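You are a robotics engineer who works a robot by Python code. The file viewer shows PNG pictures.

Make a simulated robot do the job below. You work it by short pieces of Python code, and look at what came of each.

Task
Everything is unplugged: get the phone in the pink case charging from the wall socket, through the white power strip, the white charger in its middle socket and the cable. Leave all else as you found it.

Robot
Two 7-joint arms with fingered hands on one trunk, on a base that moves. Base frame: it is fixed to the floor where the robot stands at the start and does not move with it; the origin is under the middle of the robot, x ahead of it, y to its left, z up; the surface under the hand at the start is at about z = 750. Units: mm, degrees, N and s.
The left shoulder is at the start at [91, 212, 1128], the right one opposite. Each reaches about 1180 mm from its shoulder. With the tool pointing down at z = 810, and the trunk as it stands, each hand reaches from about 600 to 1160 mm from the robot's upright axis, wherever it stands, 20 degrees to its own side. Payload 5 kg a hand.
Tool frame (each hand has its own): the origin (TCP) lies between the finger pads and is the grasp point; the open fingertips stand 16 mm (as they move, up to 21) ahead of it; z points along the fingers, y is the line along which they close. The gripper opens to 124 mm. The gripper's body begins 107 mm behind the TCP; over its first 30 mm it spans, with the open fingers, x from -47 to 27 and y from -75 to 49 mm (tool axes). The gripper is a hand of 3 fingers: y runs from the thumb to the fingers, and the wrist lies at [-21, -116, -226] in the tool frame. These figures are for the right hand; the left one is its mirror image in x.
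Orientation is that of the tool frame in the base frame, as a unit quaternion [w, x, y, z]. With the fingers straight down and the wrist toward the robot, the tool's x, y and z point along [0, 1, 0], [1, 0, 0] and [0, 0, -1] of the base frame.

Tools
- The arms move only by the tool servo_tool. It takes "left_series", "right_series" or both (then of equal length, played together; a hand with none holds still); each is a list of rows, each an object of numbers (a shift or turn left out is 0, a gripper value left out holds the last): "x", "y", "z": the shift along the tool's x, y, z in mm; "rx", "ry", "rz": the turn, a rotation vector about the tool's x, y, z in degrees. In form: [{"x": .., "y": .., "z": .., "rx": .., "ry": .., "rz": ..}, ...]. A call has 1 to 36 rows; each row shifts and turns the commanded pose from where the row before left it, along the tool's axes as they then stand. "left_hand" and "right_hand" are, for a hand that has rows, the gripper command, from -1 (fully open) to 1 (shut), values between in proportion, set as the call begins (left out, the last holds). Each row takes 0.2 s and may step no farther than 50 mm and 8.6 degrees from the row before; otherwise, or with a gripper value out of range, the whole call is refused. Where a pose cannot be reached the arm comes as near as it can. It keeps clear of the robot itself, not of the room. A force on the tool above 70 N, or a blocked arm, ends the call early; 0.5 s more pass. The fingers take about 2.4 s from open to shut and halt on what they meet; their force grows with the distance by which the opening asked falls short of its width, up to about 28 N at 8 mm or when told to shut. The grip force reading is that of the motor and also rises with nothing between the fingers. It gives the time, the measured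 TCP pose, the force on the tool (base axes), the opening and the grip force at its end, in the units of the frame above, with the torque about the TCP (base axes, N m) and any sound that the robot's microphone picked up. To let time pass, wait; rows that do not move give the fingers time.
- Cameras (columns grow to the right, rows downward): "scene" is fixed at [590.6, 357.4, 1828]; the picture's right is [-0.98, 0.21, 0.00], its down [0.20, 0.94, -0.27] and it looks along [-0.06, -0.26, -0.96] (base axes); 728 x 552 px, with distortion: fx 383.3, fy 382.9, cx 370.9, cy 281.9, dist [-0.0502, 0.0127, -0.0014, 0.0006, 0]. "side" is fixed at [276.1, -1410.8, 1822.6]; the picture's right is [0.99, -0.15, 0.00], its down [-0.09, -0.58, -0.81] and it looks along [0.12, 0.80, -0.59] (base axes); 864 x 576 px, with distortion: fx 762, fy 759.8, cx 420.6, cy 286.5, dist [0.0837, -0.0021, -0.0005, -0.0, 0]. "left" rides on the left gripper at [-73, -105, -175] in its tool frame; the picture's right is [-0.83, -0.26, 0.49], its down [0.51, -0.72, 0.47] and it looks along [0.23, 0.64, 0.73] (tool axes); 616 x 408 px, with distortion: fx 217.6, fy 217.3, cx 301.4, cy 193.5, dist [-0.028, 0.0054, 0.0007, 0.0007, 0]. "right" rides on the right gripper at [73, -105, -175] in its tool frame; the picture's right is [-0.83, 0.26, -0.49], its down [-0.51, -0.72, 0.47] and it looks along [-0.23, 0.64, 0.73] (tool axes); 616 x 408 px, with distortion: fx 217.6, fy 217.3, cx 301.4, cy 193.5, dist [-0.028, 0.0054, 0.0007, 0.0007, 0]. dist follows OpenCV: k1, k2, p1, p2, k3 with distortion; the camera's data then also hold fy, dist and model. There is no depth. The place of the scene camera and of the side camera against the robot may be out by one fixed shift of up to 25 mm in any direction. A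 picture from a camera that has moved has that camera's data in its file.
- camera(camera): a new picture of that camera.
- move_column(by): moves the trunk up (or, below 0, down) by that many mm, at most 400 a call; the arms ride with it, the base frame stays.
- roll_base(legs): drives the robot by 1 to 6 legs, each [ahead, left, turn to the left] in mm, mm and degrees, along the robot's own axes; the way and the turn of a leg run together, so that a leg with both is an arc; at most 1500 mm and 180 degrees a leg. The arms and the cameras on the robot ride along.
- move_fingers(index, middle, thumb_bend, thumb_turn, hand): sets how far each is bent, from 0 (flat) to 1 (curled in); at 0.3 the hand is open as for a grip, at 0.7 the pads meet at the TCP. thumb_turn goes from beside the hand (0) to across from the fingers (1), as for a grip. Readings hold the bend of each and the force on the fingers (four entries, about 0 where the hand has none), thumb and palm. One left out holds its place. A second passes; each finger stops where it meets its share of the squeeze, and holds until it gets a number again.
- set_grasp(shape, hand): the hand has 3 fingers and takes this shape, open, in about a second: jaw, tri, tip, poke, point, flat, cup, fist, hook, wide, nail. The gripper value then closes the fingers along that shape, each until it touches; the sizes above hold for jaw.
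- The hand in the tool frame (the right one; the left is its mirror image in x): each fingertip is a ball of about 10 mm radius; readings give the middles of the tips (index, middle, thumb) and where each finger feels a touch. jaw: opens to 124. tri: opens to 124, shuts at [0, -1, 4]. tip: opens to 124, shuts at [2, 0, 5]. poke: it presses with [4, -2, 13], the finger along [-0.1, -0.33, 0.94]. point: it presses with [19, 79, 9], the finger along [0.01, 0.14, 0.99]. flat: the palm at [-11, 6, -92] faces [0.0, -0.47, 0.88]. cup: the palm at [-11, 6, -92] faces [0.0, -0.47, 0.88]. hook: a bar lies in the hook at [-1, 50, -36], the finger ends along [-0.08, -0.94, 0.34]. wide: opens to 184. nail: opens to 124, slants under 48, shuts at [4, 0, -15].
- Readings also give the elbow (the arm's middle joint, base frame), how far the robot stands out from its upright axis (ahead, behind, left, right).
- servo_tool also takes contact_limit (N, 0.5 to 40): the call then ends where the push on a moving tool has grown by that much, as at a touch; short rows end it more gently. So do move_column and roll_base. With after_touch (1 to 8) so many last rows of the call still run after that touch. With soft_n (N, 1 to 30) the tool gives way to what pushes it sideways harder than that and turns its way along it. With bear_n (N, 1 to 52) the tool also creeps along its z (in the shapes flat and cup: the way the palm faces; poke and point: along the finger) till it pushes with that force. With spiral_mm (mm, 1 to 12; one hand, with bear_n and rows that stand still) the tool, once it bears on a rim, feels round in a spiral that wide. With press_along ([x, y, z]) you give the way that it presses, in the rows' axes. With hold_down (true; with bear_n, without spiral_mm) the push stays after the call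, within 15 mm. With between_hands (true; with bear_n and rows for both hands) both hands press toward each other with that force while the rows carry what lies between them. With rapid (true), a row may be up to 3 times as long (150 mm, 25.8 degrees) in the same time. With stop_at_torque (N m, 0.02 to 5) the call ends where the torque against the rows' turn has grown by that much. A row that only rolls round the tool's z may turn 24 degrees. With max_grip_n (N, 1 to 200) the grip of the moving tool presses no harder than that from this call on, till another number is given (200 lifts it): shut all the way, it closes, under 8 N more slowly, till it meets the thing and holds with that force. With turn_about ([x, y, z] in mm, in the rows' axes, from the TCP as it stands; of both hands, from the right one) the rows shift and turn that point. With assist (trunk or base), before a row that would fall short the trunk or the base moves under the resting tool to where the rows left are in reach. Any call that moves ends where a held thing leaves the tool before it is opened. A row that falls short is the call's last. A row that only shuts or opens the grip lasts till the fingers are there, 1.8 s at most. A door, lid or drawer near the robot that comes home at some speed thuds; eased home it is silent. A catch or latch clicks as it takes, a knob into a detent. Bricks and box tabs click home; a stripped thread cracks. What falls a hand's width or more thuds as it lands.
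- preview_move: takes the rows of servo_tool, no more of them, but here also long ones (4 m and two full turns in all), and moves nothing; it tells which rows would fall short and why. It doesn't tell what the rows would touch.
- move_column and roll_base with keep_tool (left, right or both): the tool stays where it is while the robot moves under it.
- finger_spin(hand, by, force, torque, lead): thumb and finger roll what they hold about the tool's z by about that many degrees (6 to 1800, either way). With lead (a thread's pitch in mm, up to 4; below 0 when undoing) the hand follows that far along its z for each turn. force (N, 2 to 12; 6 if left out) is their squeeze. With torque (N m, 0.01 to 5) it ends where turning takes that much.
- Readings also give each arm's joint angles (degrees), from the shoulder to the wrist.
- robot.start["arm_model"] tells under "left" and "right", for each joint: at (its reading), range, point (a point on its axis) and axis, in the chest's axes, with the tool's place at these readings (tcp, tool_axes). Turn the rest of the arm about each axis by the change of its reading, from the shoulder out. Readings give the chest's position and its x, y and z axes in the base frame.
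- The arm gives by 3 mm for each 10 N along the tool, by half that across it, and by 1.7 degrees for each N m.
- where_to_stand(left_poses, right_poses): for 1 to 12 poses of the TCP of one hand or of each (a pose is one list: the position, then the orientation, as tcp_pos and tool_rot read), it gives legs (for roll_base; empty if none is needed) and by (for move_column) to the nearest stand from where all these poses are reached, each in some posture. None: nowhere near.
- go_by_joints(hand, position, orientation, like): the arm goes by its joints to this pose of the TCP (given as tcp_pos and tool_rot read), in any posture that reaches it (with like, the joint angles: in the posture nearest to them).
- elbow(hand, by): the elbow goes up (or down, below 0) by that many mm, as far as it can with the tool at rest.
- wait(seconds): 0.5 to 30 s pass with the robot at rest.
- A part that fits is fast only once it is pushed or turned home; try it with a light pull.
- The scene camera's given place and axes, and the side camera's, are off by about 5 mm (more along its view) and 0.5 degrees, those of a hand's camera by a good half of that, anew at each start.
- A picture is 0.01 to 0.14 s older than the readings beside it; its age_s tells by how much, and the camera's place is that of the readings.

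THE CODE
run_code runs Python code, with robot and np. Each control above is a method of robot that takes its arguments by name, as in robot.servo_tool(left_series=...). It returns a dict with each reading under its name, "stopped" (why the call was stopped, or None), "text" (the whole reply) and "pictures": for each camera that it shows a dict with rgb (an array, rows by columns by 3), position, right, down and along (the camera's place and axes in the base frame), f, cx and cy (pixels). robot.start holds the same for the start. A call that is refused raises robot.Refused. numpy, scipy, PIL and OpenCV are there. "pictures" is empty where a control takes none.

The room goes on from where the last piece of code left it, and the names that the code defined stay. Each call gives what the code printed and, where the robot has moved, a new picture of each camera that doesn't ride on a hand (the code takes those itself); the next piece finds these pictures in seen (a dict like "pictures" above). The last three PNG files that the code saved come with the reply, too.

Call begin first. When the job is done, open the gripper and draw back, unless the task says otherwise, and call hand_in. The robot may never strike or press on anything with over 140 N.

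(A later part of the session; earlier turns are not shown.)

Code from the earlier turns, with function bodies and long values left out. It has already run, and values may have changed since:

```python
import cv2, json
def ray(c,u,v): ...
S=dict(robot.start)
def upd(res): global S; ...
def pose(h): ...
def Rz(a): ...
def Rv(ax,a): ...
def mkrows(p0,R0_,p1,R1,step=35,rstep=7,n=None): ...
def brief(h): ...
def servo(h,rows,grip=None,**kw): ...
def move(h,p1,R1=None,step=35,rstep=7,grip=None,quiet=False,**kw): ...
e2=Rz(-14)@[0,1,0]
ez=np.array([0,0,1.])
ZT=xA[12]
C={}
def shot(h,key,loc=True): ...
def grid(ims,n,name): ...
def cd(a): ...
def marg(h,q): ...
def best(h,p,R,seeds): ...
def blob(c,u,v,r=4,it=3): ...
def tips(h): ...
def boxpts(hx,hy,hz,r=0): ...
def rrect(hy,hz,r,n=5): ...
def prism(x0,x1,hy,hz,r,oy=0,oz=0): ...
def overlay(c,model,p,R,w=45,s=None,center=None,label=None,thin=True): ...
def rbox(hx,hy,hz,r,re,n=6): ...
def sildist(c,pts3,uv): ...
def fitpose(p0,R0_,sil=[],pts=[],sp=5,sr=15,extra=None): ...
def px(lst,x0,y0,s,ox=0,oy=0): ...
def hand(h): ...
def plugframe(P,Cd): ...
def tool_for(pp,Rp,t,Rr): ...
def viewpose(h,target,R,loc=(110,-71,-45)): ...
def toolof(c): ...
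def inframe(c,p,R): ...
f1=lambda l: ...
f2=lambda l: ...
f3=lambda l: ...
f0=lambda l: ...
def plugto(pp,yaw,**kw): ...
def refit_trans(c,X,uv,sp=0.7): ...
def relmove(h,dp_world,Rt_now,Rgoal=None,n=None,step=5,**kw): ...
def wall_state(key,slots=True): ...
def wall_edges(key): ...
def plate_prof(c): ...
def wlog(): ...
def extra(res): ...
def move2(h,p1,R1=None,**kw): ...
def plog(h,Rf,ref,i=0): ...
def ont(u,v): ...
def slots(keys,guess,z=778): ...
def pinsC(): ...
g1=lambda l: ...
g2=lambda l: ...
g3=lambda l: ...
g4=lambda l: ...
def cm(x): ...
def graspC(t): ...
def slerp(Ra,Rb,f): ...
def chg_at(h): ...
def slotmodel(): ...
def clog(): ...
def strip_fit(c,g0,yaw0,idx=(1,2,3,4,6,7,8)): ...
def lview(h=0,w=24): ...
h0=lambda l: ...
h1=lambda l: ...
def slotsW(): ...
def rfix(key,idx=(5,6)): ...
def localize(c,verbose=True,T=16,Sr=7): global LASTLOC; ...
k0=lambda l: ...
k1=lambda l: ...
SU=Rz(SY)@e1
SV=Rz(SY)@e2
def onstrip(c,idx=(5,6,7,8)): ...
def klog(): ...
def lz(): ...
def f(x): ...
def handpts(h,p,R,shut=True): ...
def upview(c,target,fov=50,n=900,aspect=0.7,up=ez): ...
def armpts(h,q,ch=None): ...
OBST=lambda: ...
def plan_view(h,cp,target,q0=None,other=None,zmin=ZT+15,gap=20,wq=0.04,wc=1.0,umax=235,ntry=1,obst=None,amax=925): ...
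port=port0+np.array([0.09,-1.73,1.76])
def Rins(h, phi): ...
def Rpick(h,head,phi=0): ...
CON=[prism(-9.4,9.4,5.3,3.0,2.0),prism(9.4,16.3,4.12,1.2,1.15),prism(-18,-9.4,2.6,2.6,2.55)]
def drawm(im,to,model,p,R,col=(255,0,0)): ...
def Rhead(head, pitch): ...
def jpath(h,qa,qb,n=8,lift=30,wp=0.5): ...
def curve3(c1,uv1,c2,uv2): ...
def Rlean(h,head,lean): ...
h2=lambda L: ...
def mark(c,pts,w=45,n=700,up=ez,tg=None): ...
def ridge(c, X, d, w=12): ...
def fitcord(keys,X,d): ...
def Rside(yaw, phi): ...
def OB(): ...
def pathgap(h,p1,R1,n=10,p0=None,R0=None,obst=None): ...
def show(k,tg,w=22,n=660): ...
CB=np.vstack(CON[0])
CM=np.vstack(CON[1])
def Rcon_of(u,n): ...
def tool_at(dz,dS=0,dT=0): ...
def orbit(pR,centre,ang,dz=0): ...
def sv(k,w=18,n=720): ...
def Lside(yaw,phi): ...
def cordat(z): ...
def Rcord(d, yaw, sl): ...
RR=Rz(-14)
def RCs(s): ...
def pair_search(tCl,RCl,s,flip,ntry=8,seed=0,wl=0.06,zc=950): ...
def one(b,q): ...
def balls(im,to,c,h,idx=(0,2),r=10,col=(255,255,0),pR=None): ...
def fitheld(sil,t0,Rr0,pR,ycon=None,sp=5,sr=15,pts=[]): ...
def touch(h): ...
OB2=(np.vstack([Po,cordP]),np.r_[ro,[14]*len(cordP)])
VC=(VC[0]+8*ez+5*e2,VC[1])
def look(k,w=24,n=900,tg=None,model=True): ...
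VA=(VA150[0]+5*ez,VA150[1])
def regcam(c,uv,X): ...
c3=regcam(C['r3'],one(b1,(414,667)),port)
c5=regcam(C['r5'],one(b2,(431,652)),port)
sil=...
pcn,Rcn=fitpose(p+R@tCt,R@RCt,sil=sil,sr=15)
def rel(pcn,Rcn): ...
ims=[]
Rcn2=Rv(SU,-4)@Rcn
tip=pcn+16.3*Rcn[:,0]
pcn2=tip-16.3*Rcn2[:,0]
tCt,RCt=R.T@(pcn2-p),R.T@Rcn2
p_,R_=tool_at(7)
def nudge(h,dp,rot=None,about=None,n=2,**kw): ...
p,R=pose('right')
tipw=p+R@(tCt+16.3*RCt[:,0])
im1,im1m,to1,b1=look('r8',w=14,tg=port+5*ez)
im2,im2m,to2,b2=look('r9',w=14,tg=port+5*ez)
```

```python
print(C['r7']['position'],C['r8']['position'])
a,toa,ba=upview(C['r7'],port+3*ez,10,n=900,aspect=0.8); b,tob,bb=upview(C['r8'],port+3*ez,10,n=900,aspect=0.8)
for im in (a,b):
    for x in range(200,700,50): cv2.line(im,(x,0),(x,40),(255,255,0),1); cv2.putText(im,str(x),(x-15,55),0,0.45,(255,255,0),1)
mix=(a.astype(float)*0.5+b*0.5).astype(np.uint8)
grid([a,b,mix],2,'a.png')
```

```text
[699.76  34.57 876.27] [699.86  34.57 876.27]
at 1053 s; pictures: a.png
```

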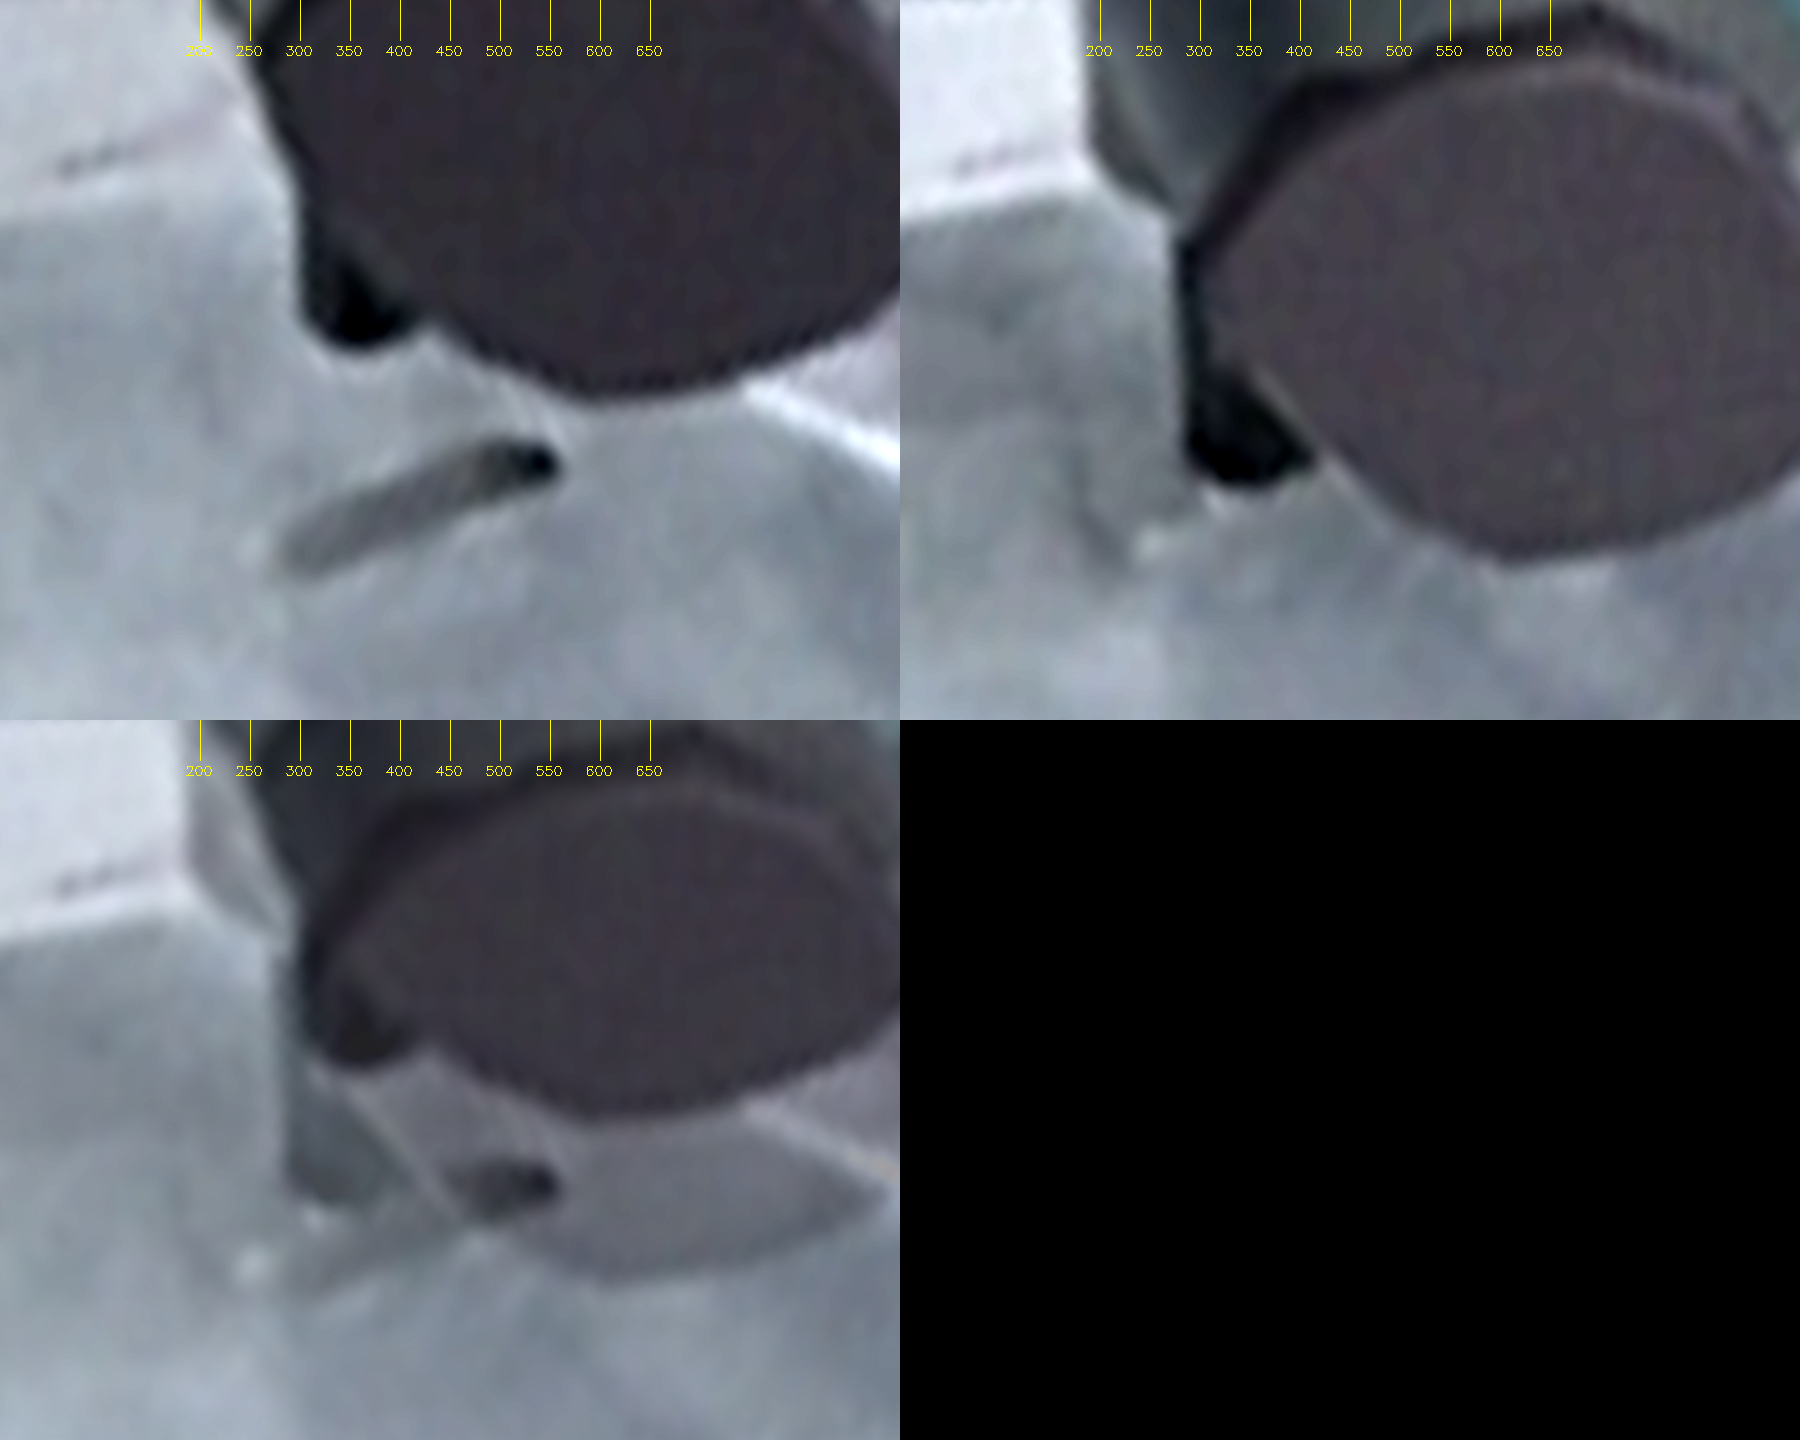

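```python
p,R=pose('right'); tipw=p+R@(tCt+16.3*RCt[:,0])
nudge('right',1.3*SV,Rv(SU,3.5),tipw,n=3); upd(robot.wait(seconds=0.6)); brief('right'); shot('left','r10',loc=False); zref=pose('right')[0].copy()
res=nudge('right',-4.5*ez,n=9,contact_limit=3); brief('right'); upd(robot.wait(seconds=0.6)); print(pose('right')[0]-zref,S['right_mean force'],S['right_fingertips'],touch('right'),[l for l in res['text'].split('\n') if 'sound' in l or 'stop' in l])
shot('left','r11',loc=False)
grid([look('r10',w=14,tg=port+5*ez)[0],look('r11',w=14,tg=port+5*ez)[0]],2,'a.png')
```

```text
right t 1056.3 p [752.8 -58.2 840.8] y [ 0.83 -0.54 -0.17] z [ 0.41  0.78 -0.46] F [0.1, -0.5, 0.7] w 1.6 g 10.9 J [38.0, 15.6, -40.6, 99.3, -3.6, -46.6, 111.9] el [224.4, -464.7, 880.1] stop None
right t 1059.0 p [751.7 -58.3 839.2] y [ 0.83 -0.54 -0.17] z [ 0.41  0.78 -0.46] F [-0.3, -0.4, 1.1] w 1.6 g 10.6 J [37.8, 15.5, -40.6, 99.1, -3.8, -46.3, 111.9] el [222.9, -466.1, 879.6] stop stopped in row 9 (right hand): the force on the tool changed by as much as was asked; the commanded pose now lies on the row's line, as far along as the tool got
[-1.1 -0.1 -1.6] [0.29, -0.22, 0.84] [[5.1, 5.6, 4.6], [-13.2, -3.2, -70.7], [-1.9, -12.8, 3.2]] ['right_touch: [[3.6, -1.0, 4.3], -, [0.8, -5.8, 3.0]]'] ["stopped in row 9 (right hand): the force on the tool changed by as much as was asked; the commanded pose now lies on the row's line, as far along as the tool got"]
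at 1060 s; pictures: scene, side, a.png
```

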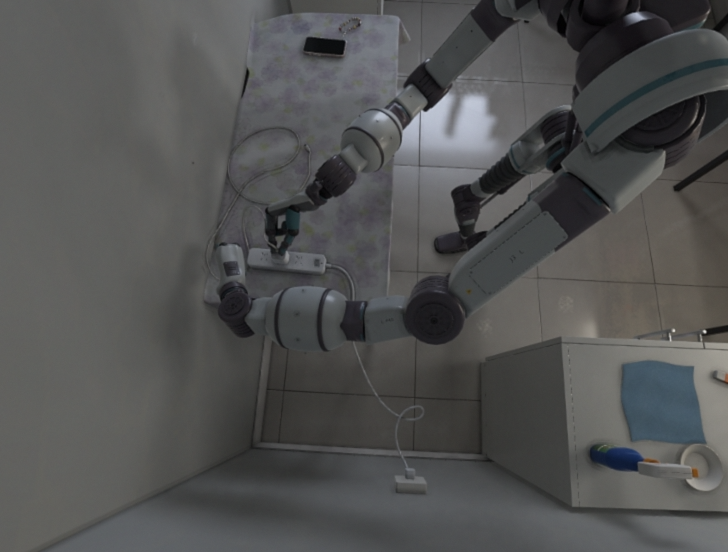

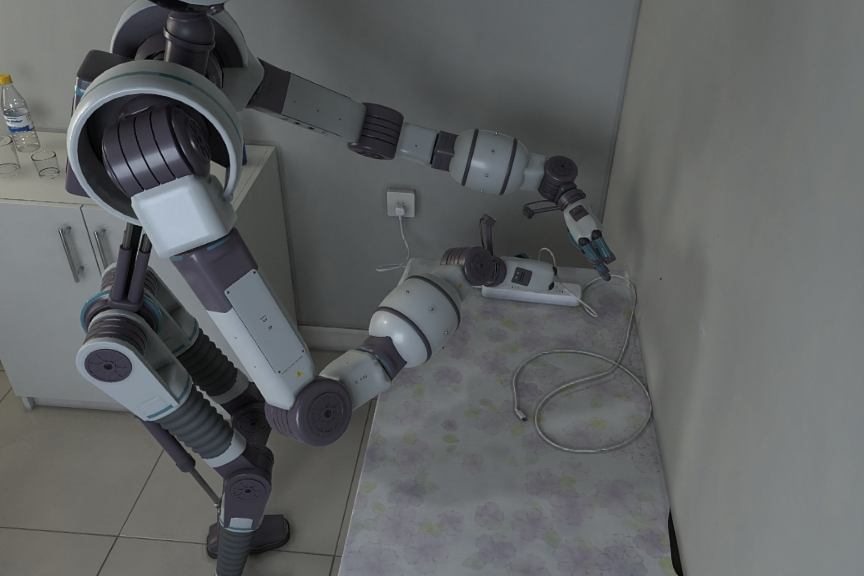

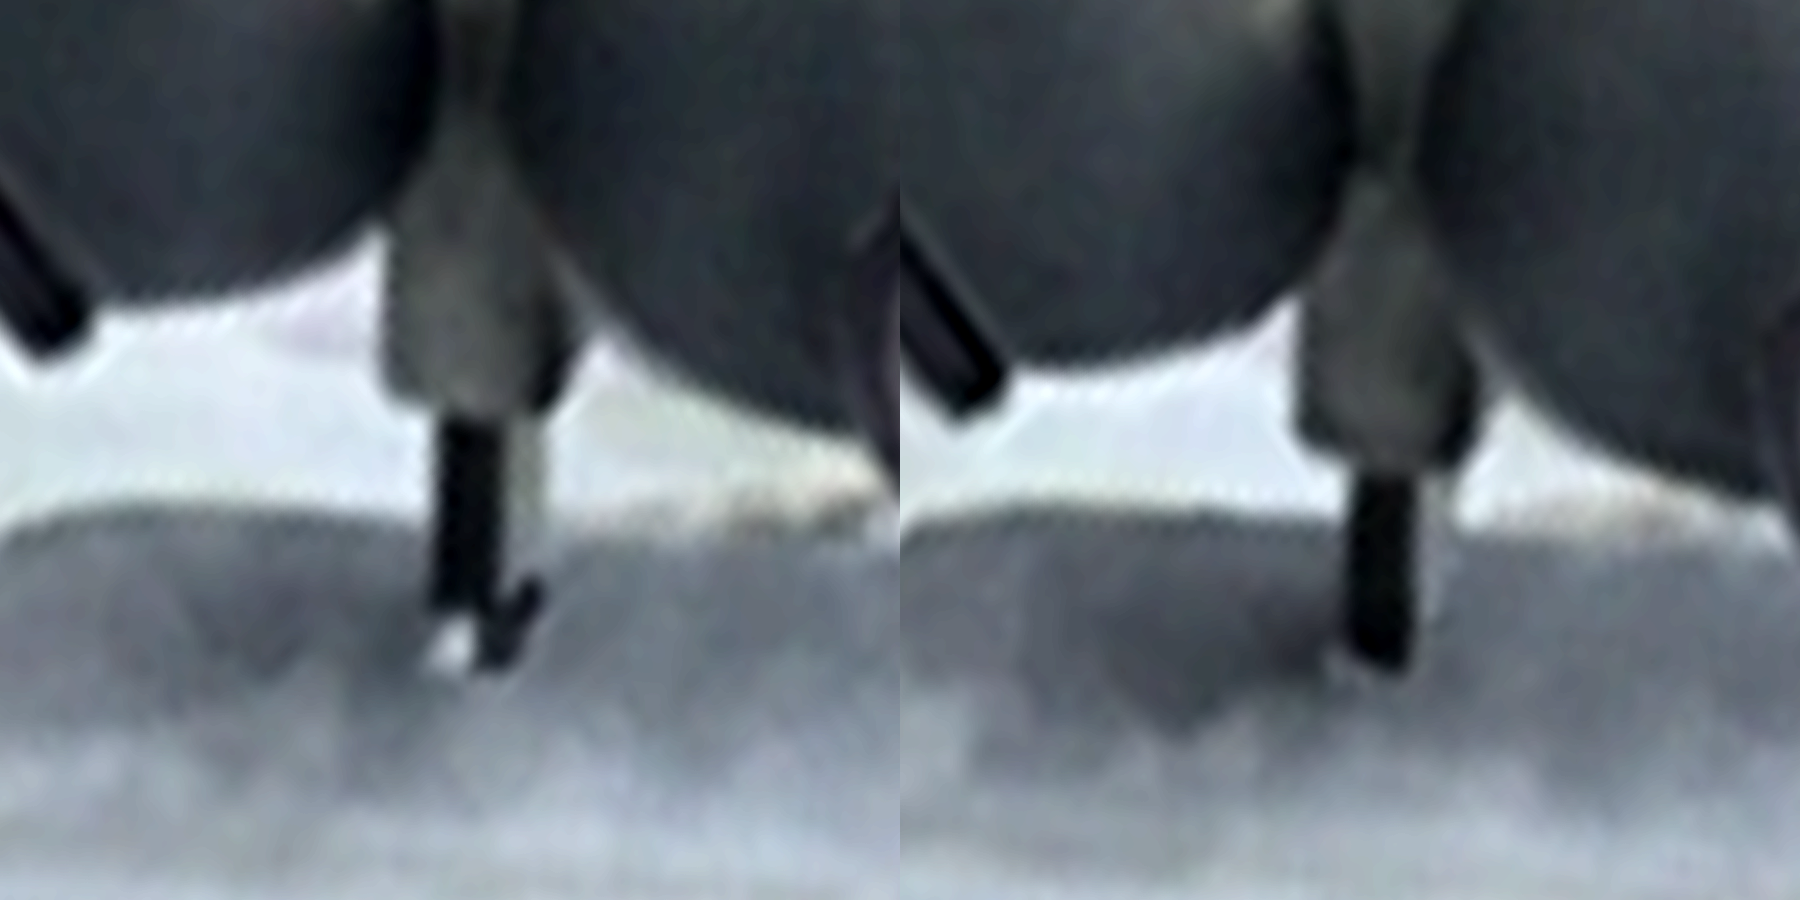

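```python
def st(tag=''):
    upd(robot.wait(seconds=0.5)); d=pose('right')[0]-zref; F=np.array(S['right_mean force'])
    print(tag,'dS %.1f dV %.1f dz %.1f'%(d@SU,d@SV,d[2]),'F S %.1f V %.1f z %.1f'%(F@SU,F@SV,F[2]),touch('right'),'w',S['right_width'])
nudge('right',0.8*SU,n=2); st('S+'); shot('left','r12',loc=False)
res=nudge('right',-3*ez,n=6,contact_limit=3); print(res['stopped']); st('down'); shot('left','r13',loc=False)
grid([look('r12',w=14,tg=port+5*ez)[0],look('r13',w=14,tg=port+5*ez)[0]],2,'a.png')
```

```text
S+ dS 1.0 dV -0.4 dz -1.0 F S -0.4 V -0.0 z 0.2 ['right_touch: [[3.3, -0.9, 4.0], -, [-0.2, -5.9, 4.3]]'] w 1.3
stopped in row 6 (right hand): the force on the tool changed by as much as was asked; the commanded pose now lies on the row's line, as far along as the tool got
down dS 1.1 dV -0.4 dz -1.6 F S -0.2 V 0.7 z 1.4 ['right_touch: [[3.1, -0.5, 3.7], -, [0.8, -6.2, 3.7]]'] w 1.3
at 1067 s; pictures: scene, side, a.png
```

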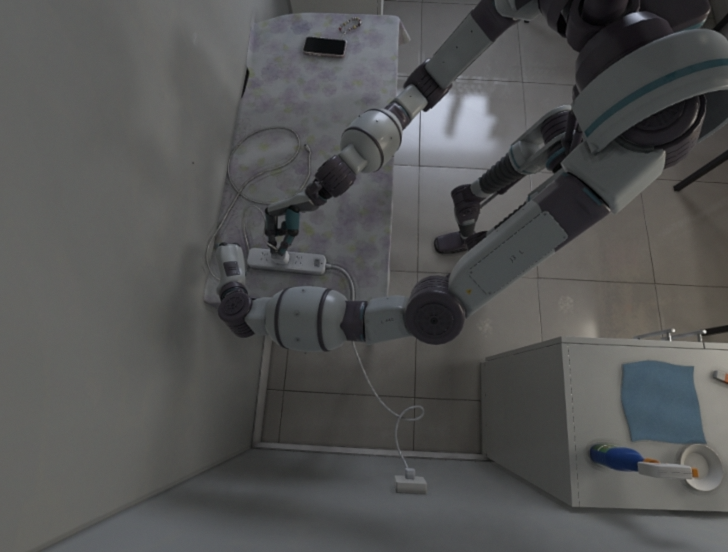

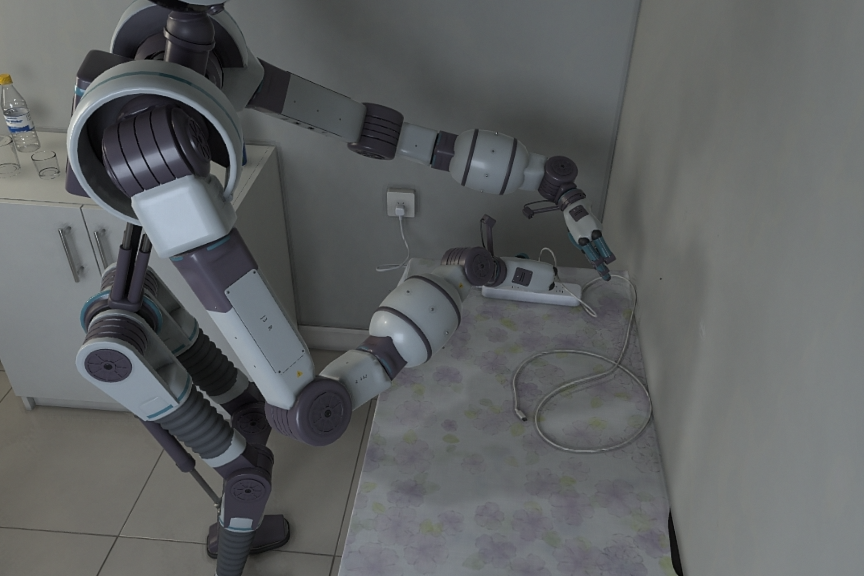

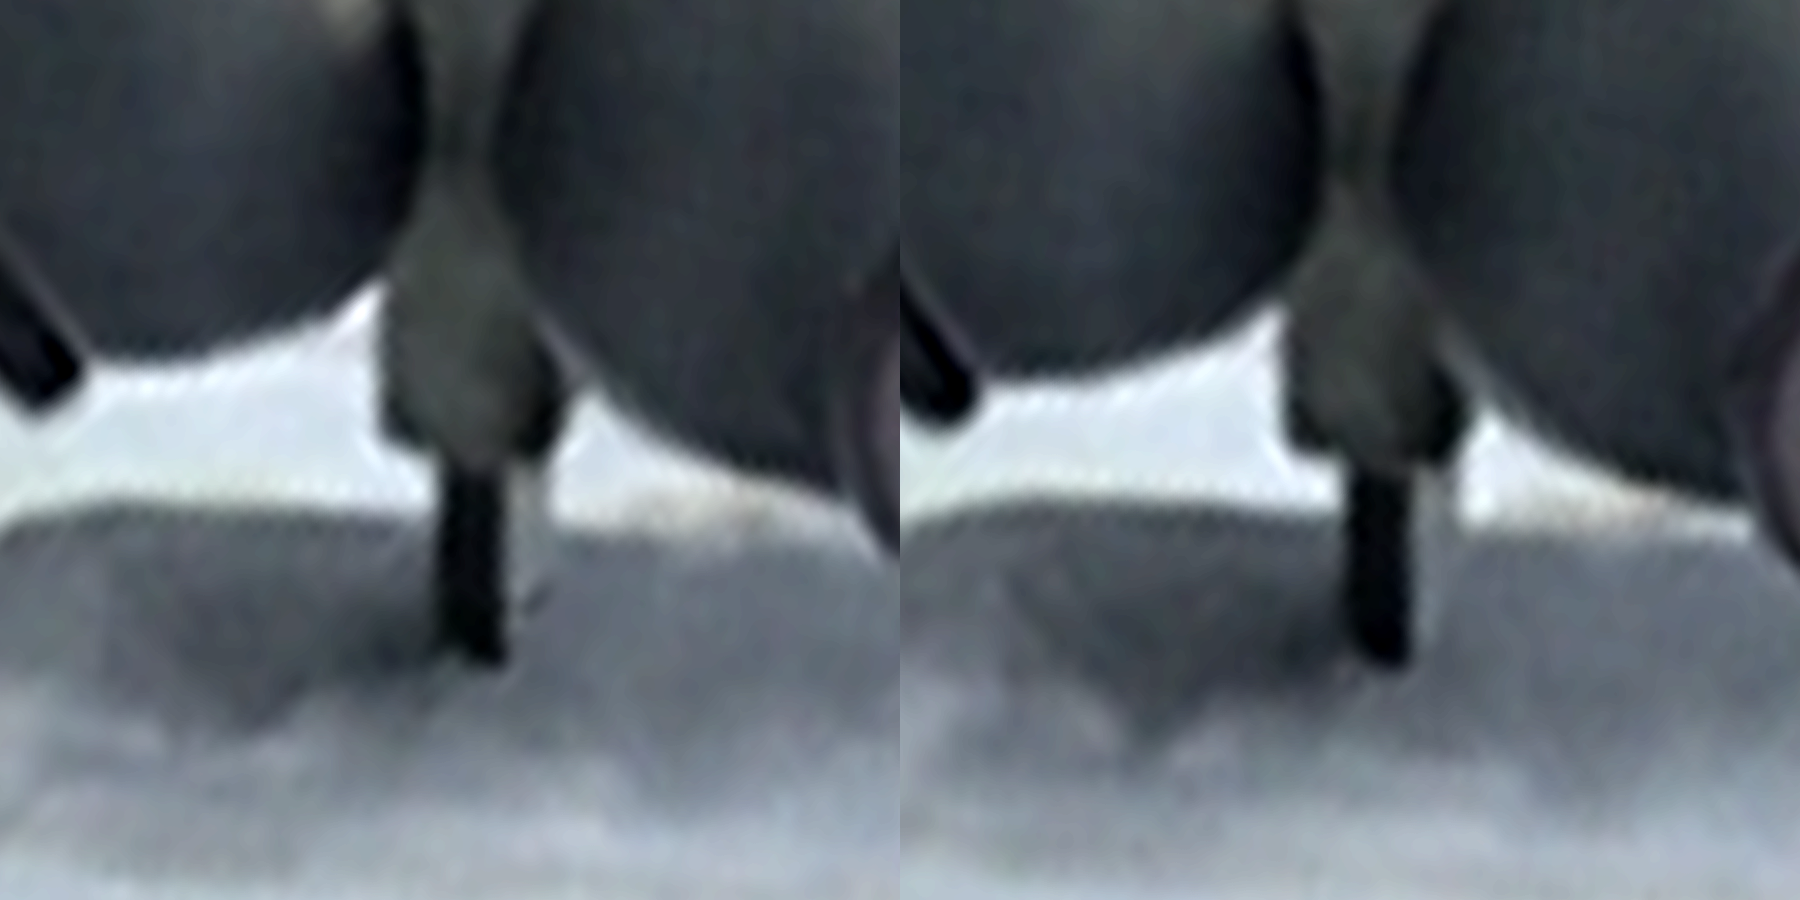

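```python
nudge('right',2.2*ez,n=2); st('up'); shot('left','r14',loc=False)
VD=plan_view('left',port+RR@np.array([-68,72,28.]),port+3*ez,q0=[70,37,-70,75,54,-14,-17],ntry=3,obst=OB2,wq=0.06,gap=14,zmin=ZT+12)
grid([look('r14',w=14,tg=port+5*ez)[0]],1,'a.png')
```

```text
up dS 1.0 dV -0.8 dz 0.1 F S -0.1 V -0.0 z -0.2 ['right_touch: [[2.3, -1.1, 4.4], -, [-0.7, -6.5, 5.0]]'] w 1.3
left cost 0 camerr [-0.  0.  0.] tcp [878. 212. 783.] q [ 65.  36. -65.  73.  53.  -7. -15.] gap 14 zmin 761 el [ 263.  393. 1041.] uv [420.  69.]
at 1071 s; pictures: scene, side, a.png
```

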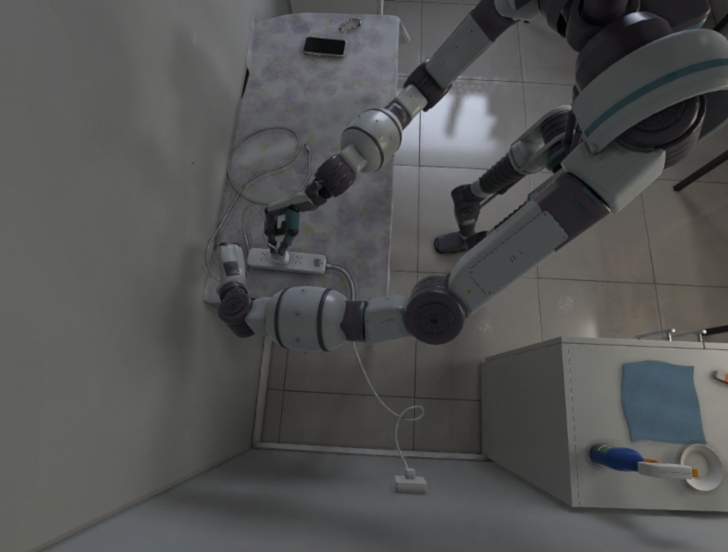

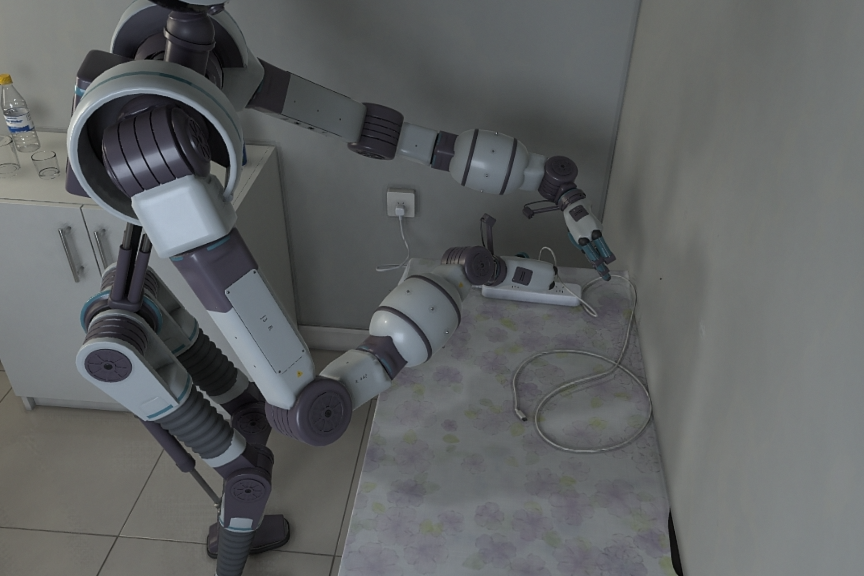

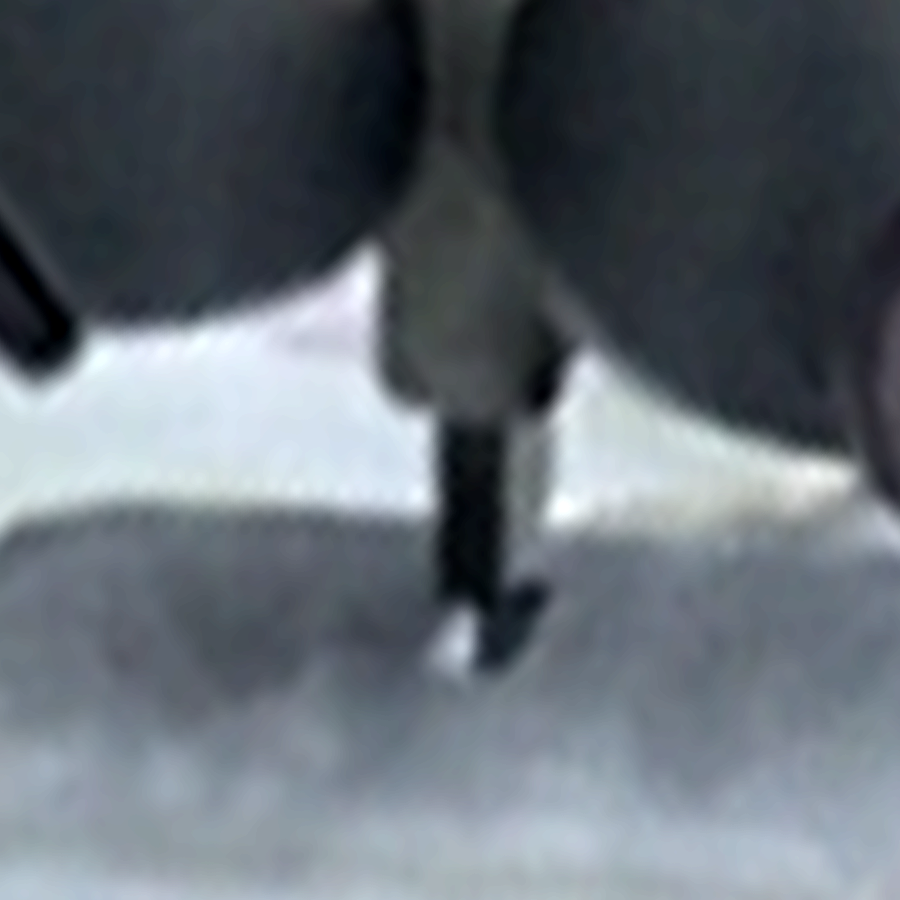

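```python
VD=(VD[0]+3*ez,VD[1])
move('left',VA[0]+40*ez,VA[1],quiet=True); move('left',VD[0]+45*ez+10*e2,VD[1],quiet=True); move('left',VD[0]+10*ez,VD[1],quiet=True); move('left',*VD,contact_limit=4); upd(robot.wait(seconds=0.6)); shot('left','r15',loc=False)
im,im2,to1,b1=look('r15',w=14,tg=port+5*ez); grid([im,im2],2,'a.png')
```

```text
left t 1075.9 p [904.4  -7.4 786.2] y [ 0.55 -0.68  0.48] z [ 0.57 -0.12 -0.81] F [1.0, -0.8, 0.7] w 6.7 g 0.0 J [89.2, 37.2, -107.8, 72.8, 115.7, 14.0, -50.2] el [420.9, 329.5, 1167.4] stop None
   err [ 0.75 -1.04 -0.17] 0.27
at 1076 s; pictures: scene, side, a.png
```

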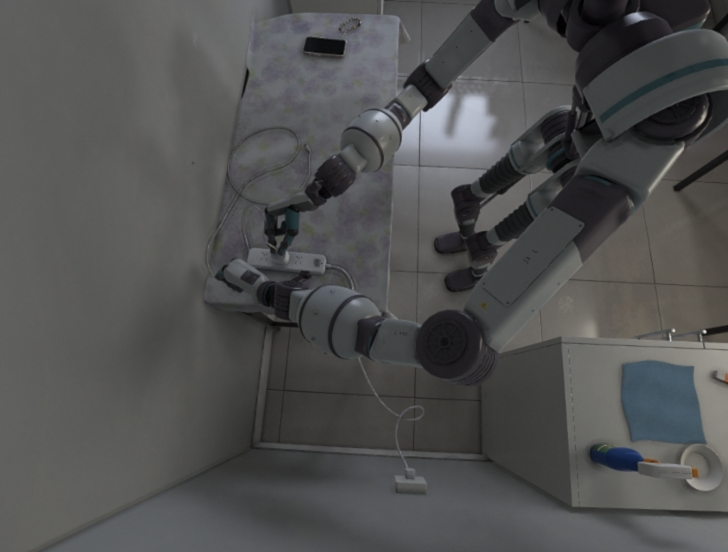

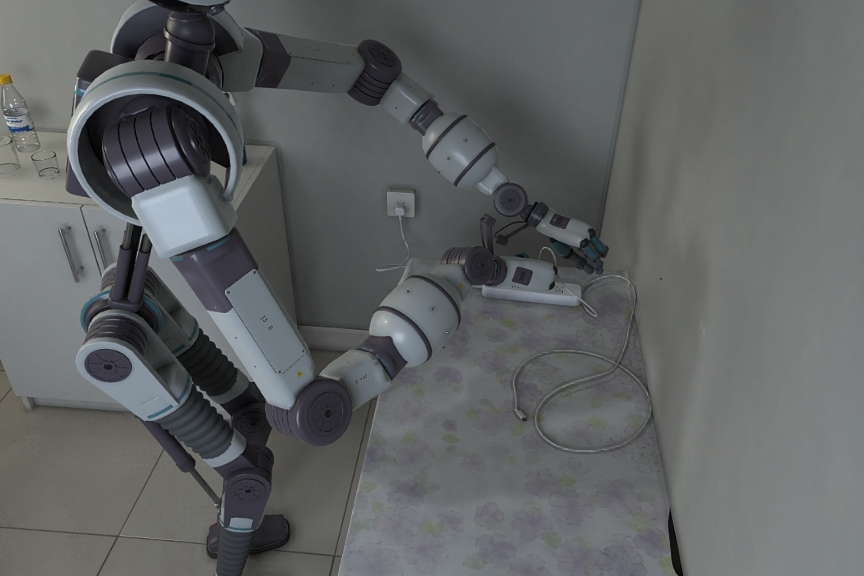

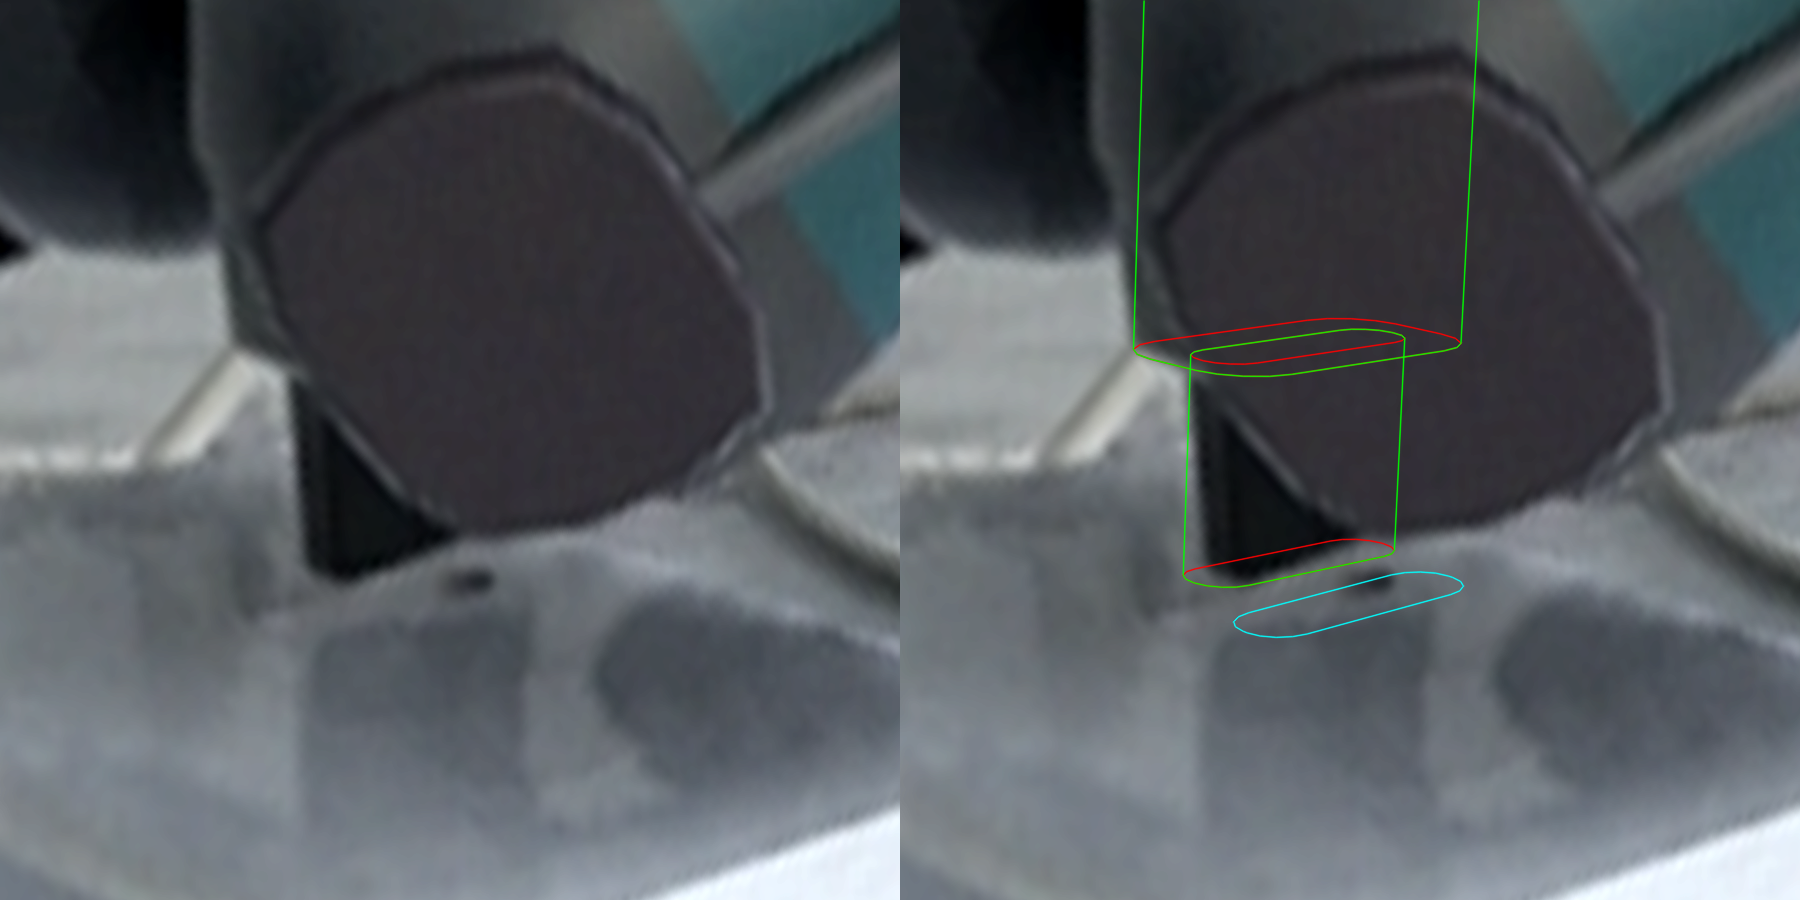

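```python
tipw=port+1.6*ez-1.8*SV
nudge('right',1.8*SV+0.4*ez,Rv(SU,7),tipw,n=5); st('fix'); shot('left','r16',loc=False); upd(robot.wait(seconds=3)); shot('left','r17',loc=False)
grid([look('r16',w=14,tg=port+5*ez)[0],look('r17',w=14,tg=port+5*ez)[0]],2,'a.png')
```

```text
fix dS 1.0 dV -1.3 dz 0.3 F S 0.1 V -0.2 z -0.2 ['right_touch: [[2.3, -1.1, 3.6], -, [-0.6, -5.6, 3.2]]'] w 1.3
at 1082 s; pictures: scene, side, a.png
```

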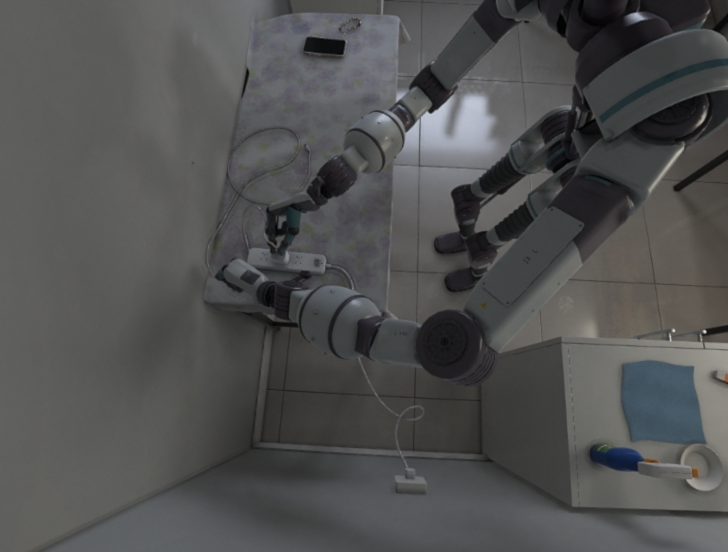

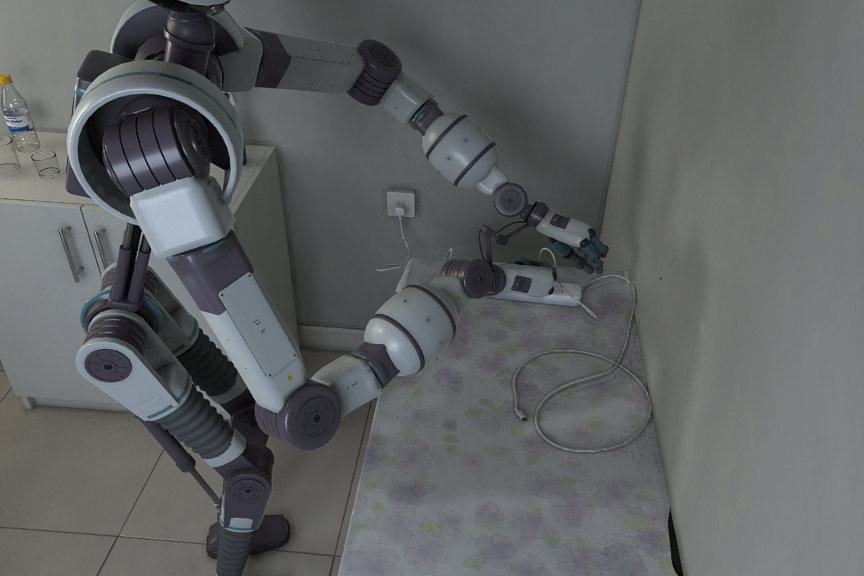

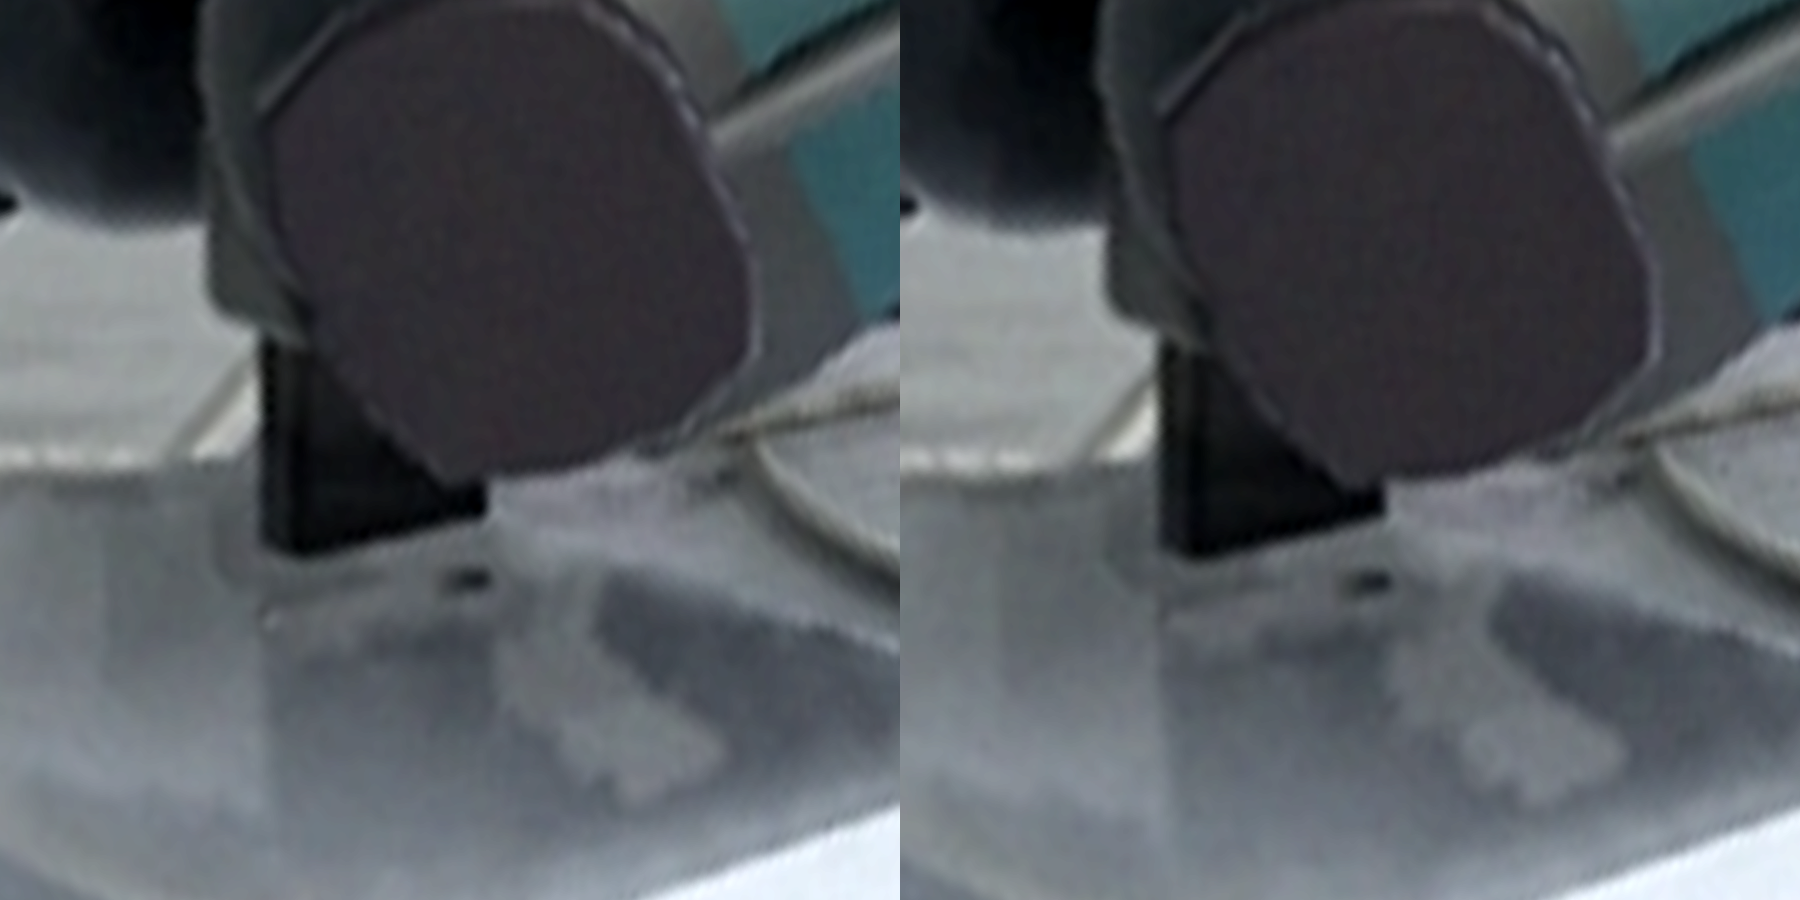

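```python
res=nudge('right',-6*ez,n=12,contact_limit=3); print(res['stopped']); st('down'); shot('left','r18',loc=False)
grid([look('r17',w=14,tg=port+5*ez)[0],look('r18',w=14,tg=port+5*ez)[0]],2,'a.png')
```

```text
stopped in row 9 (right hand): the force on the tool changed by as much as was asked; the commanded pose now lies on the row's line, as far along as the tool got
down dS -1.2 dV -0.6 dz -1.0 F S -0.1 V 0.3 z 1.3 ['right_touch: [[3.1, -0.9, 4.2], -, [1.4, -5.8, 3.8]]'] w 1.3
at 1088 s; pictures: scene, side, a.png
```

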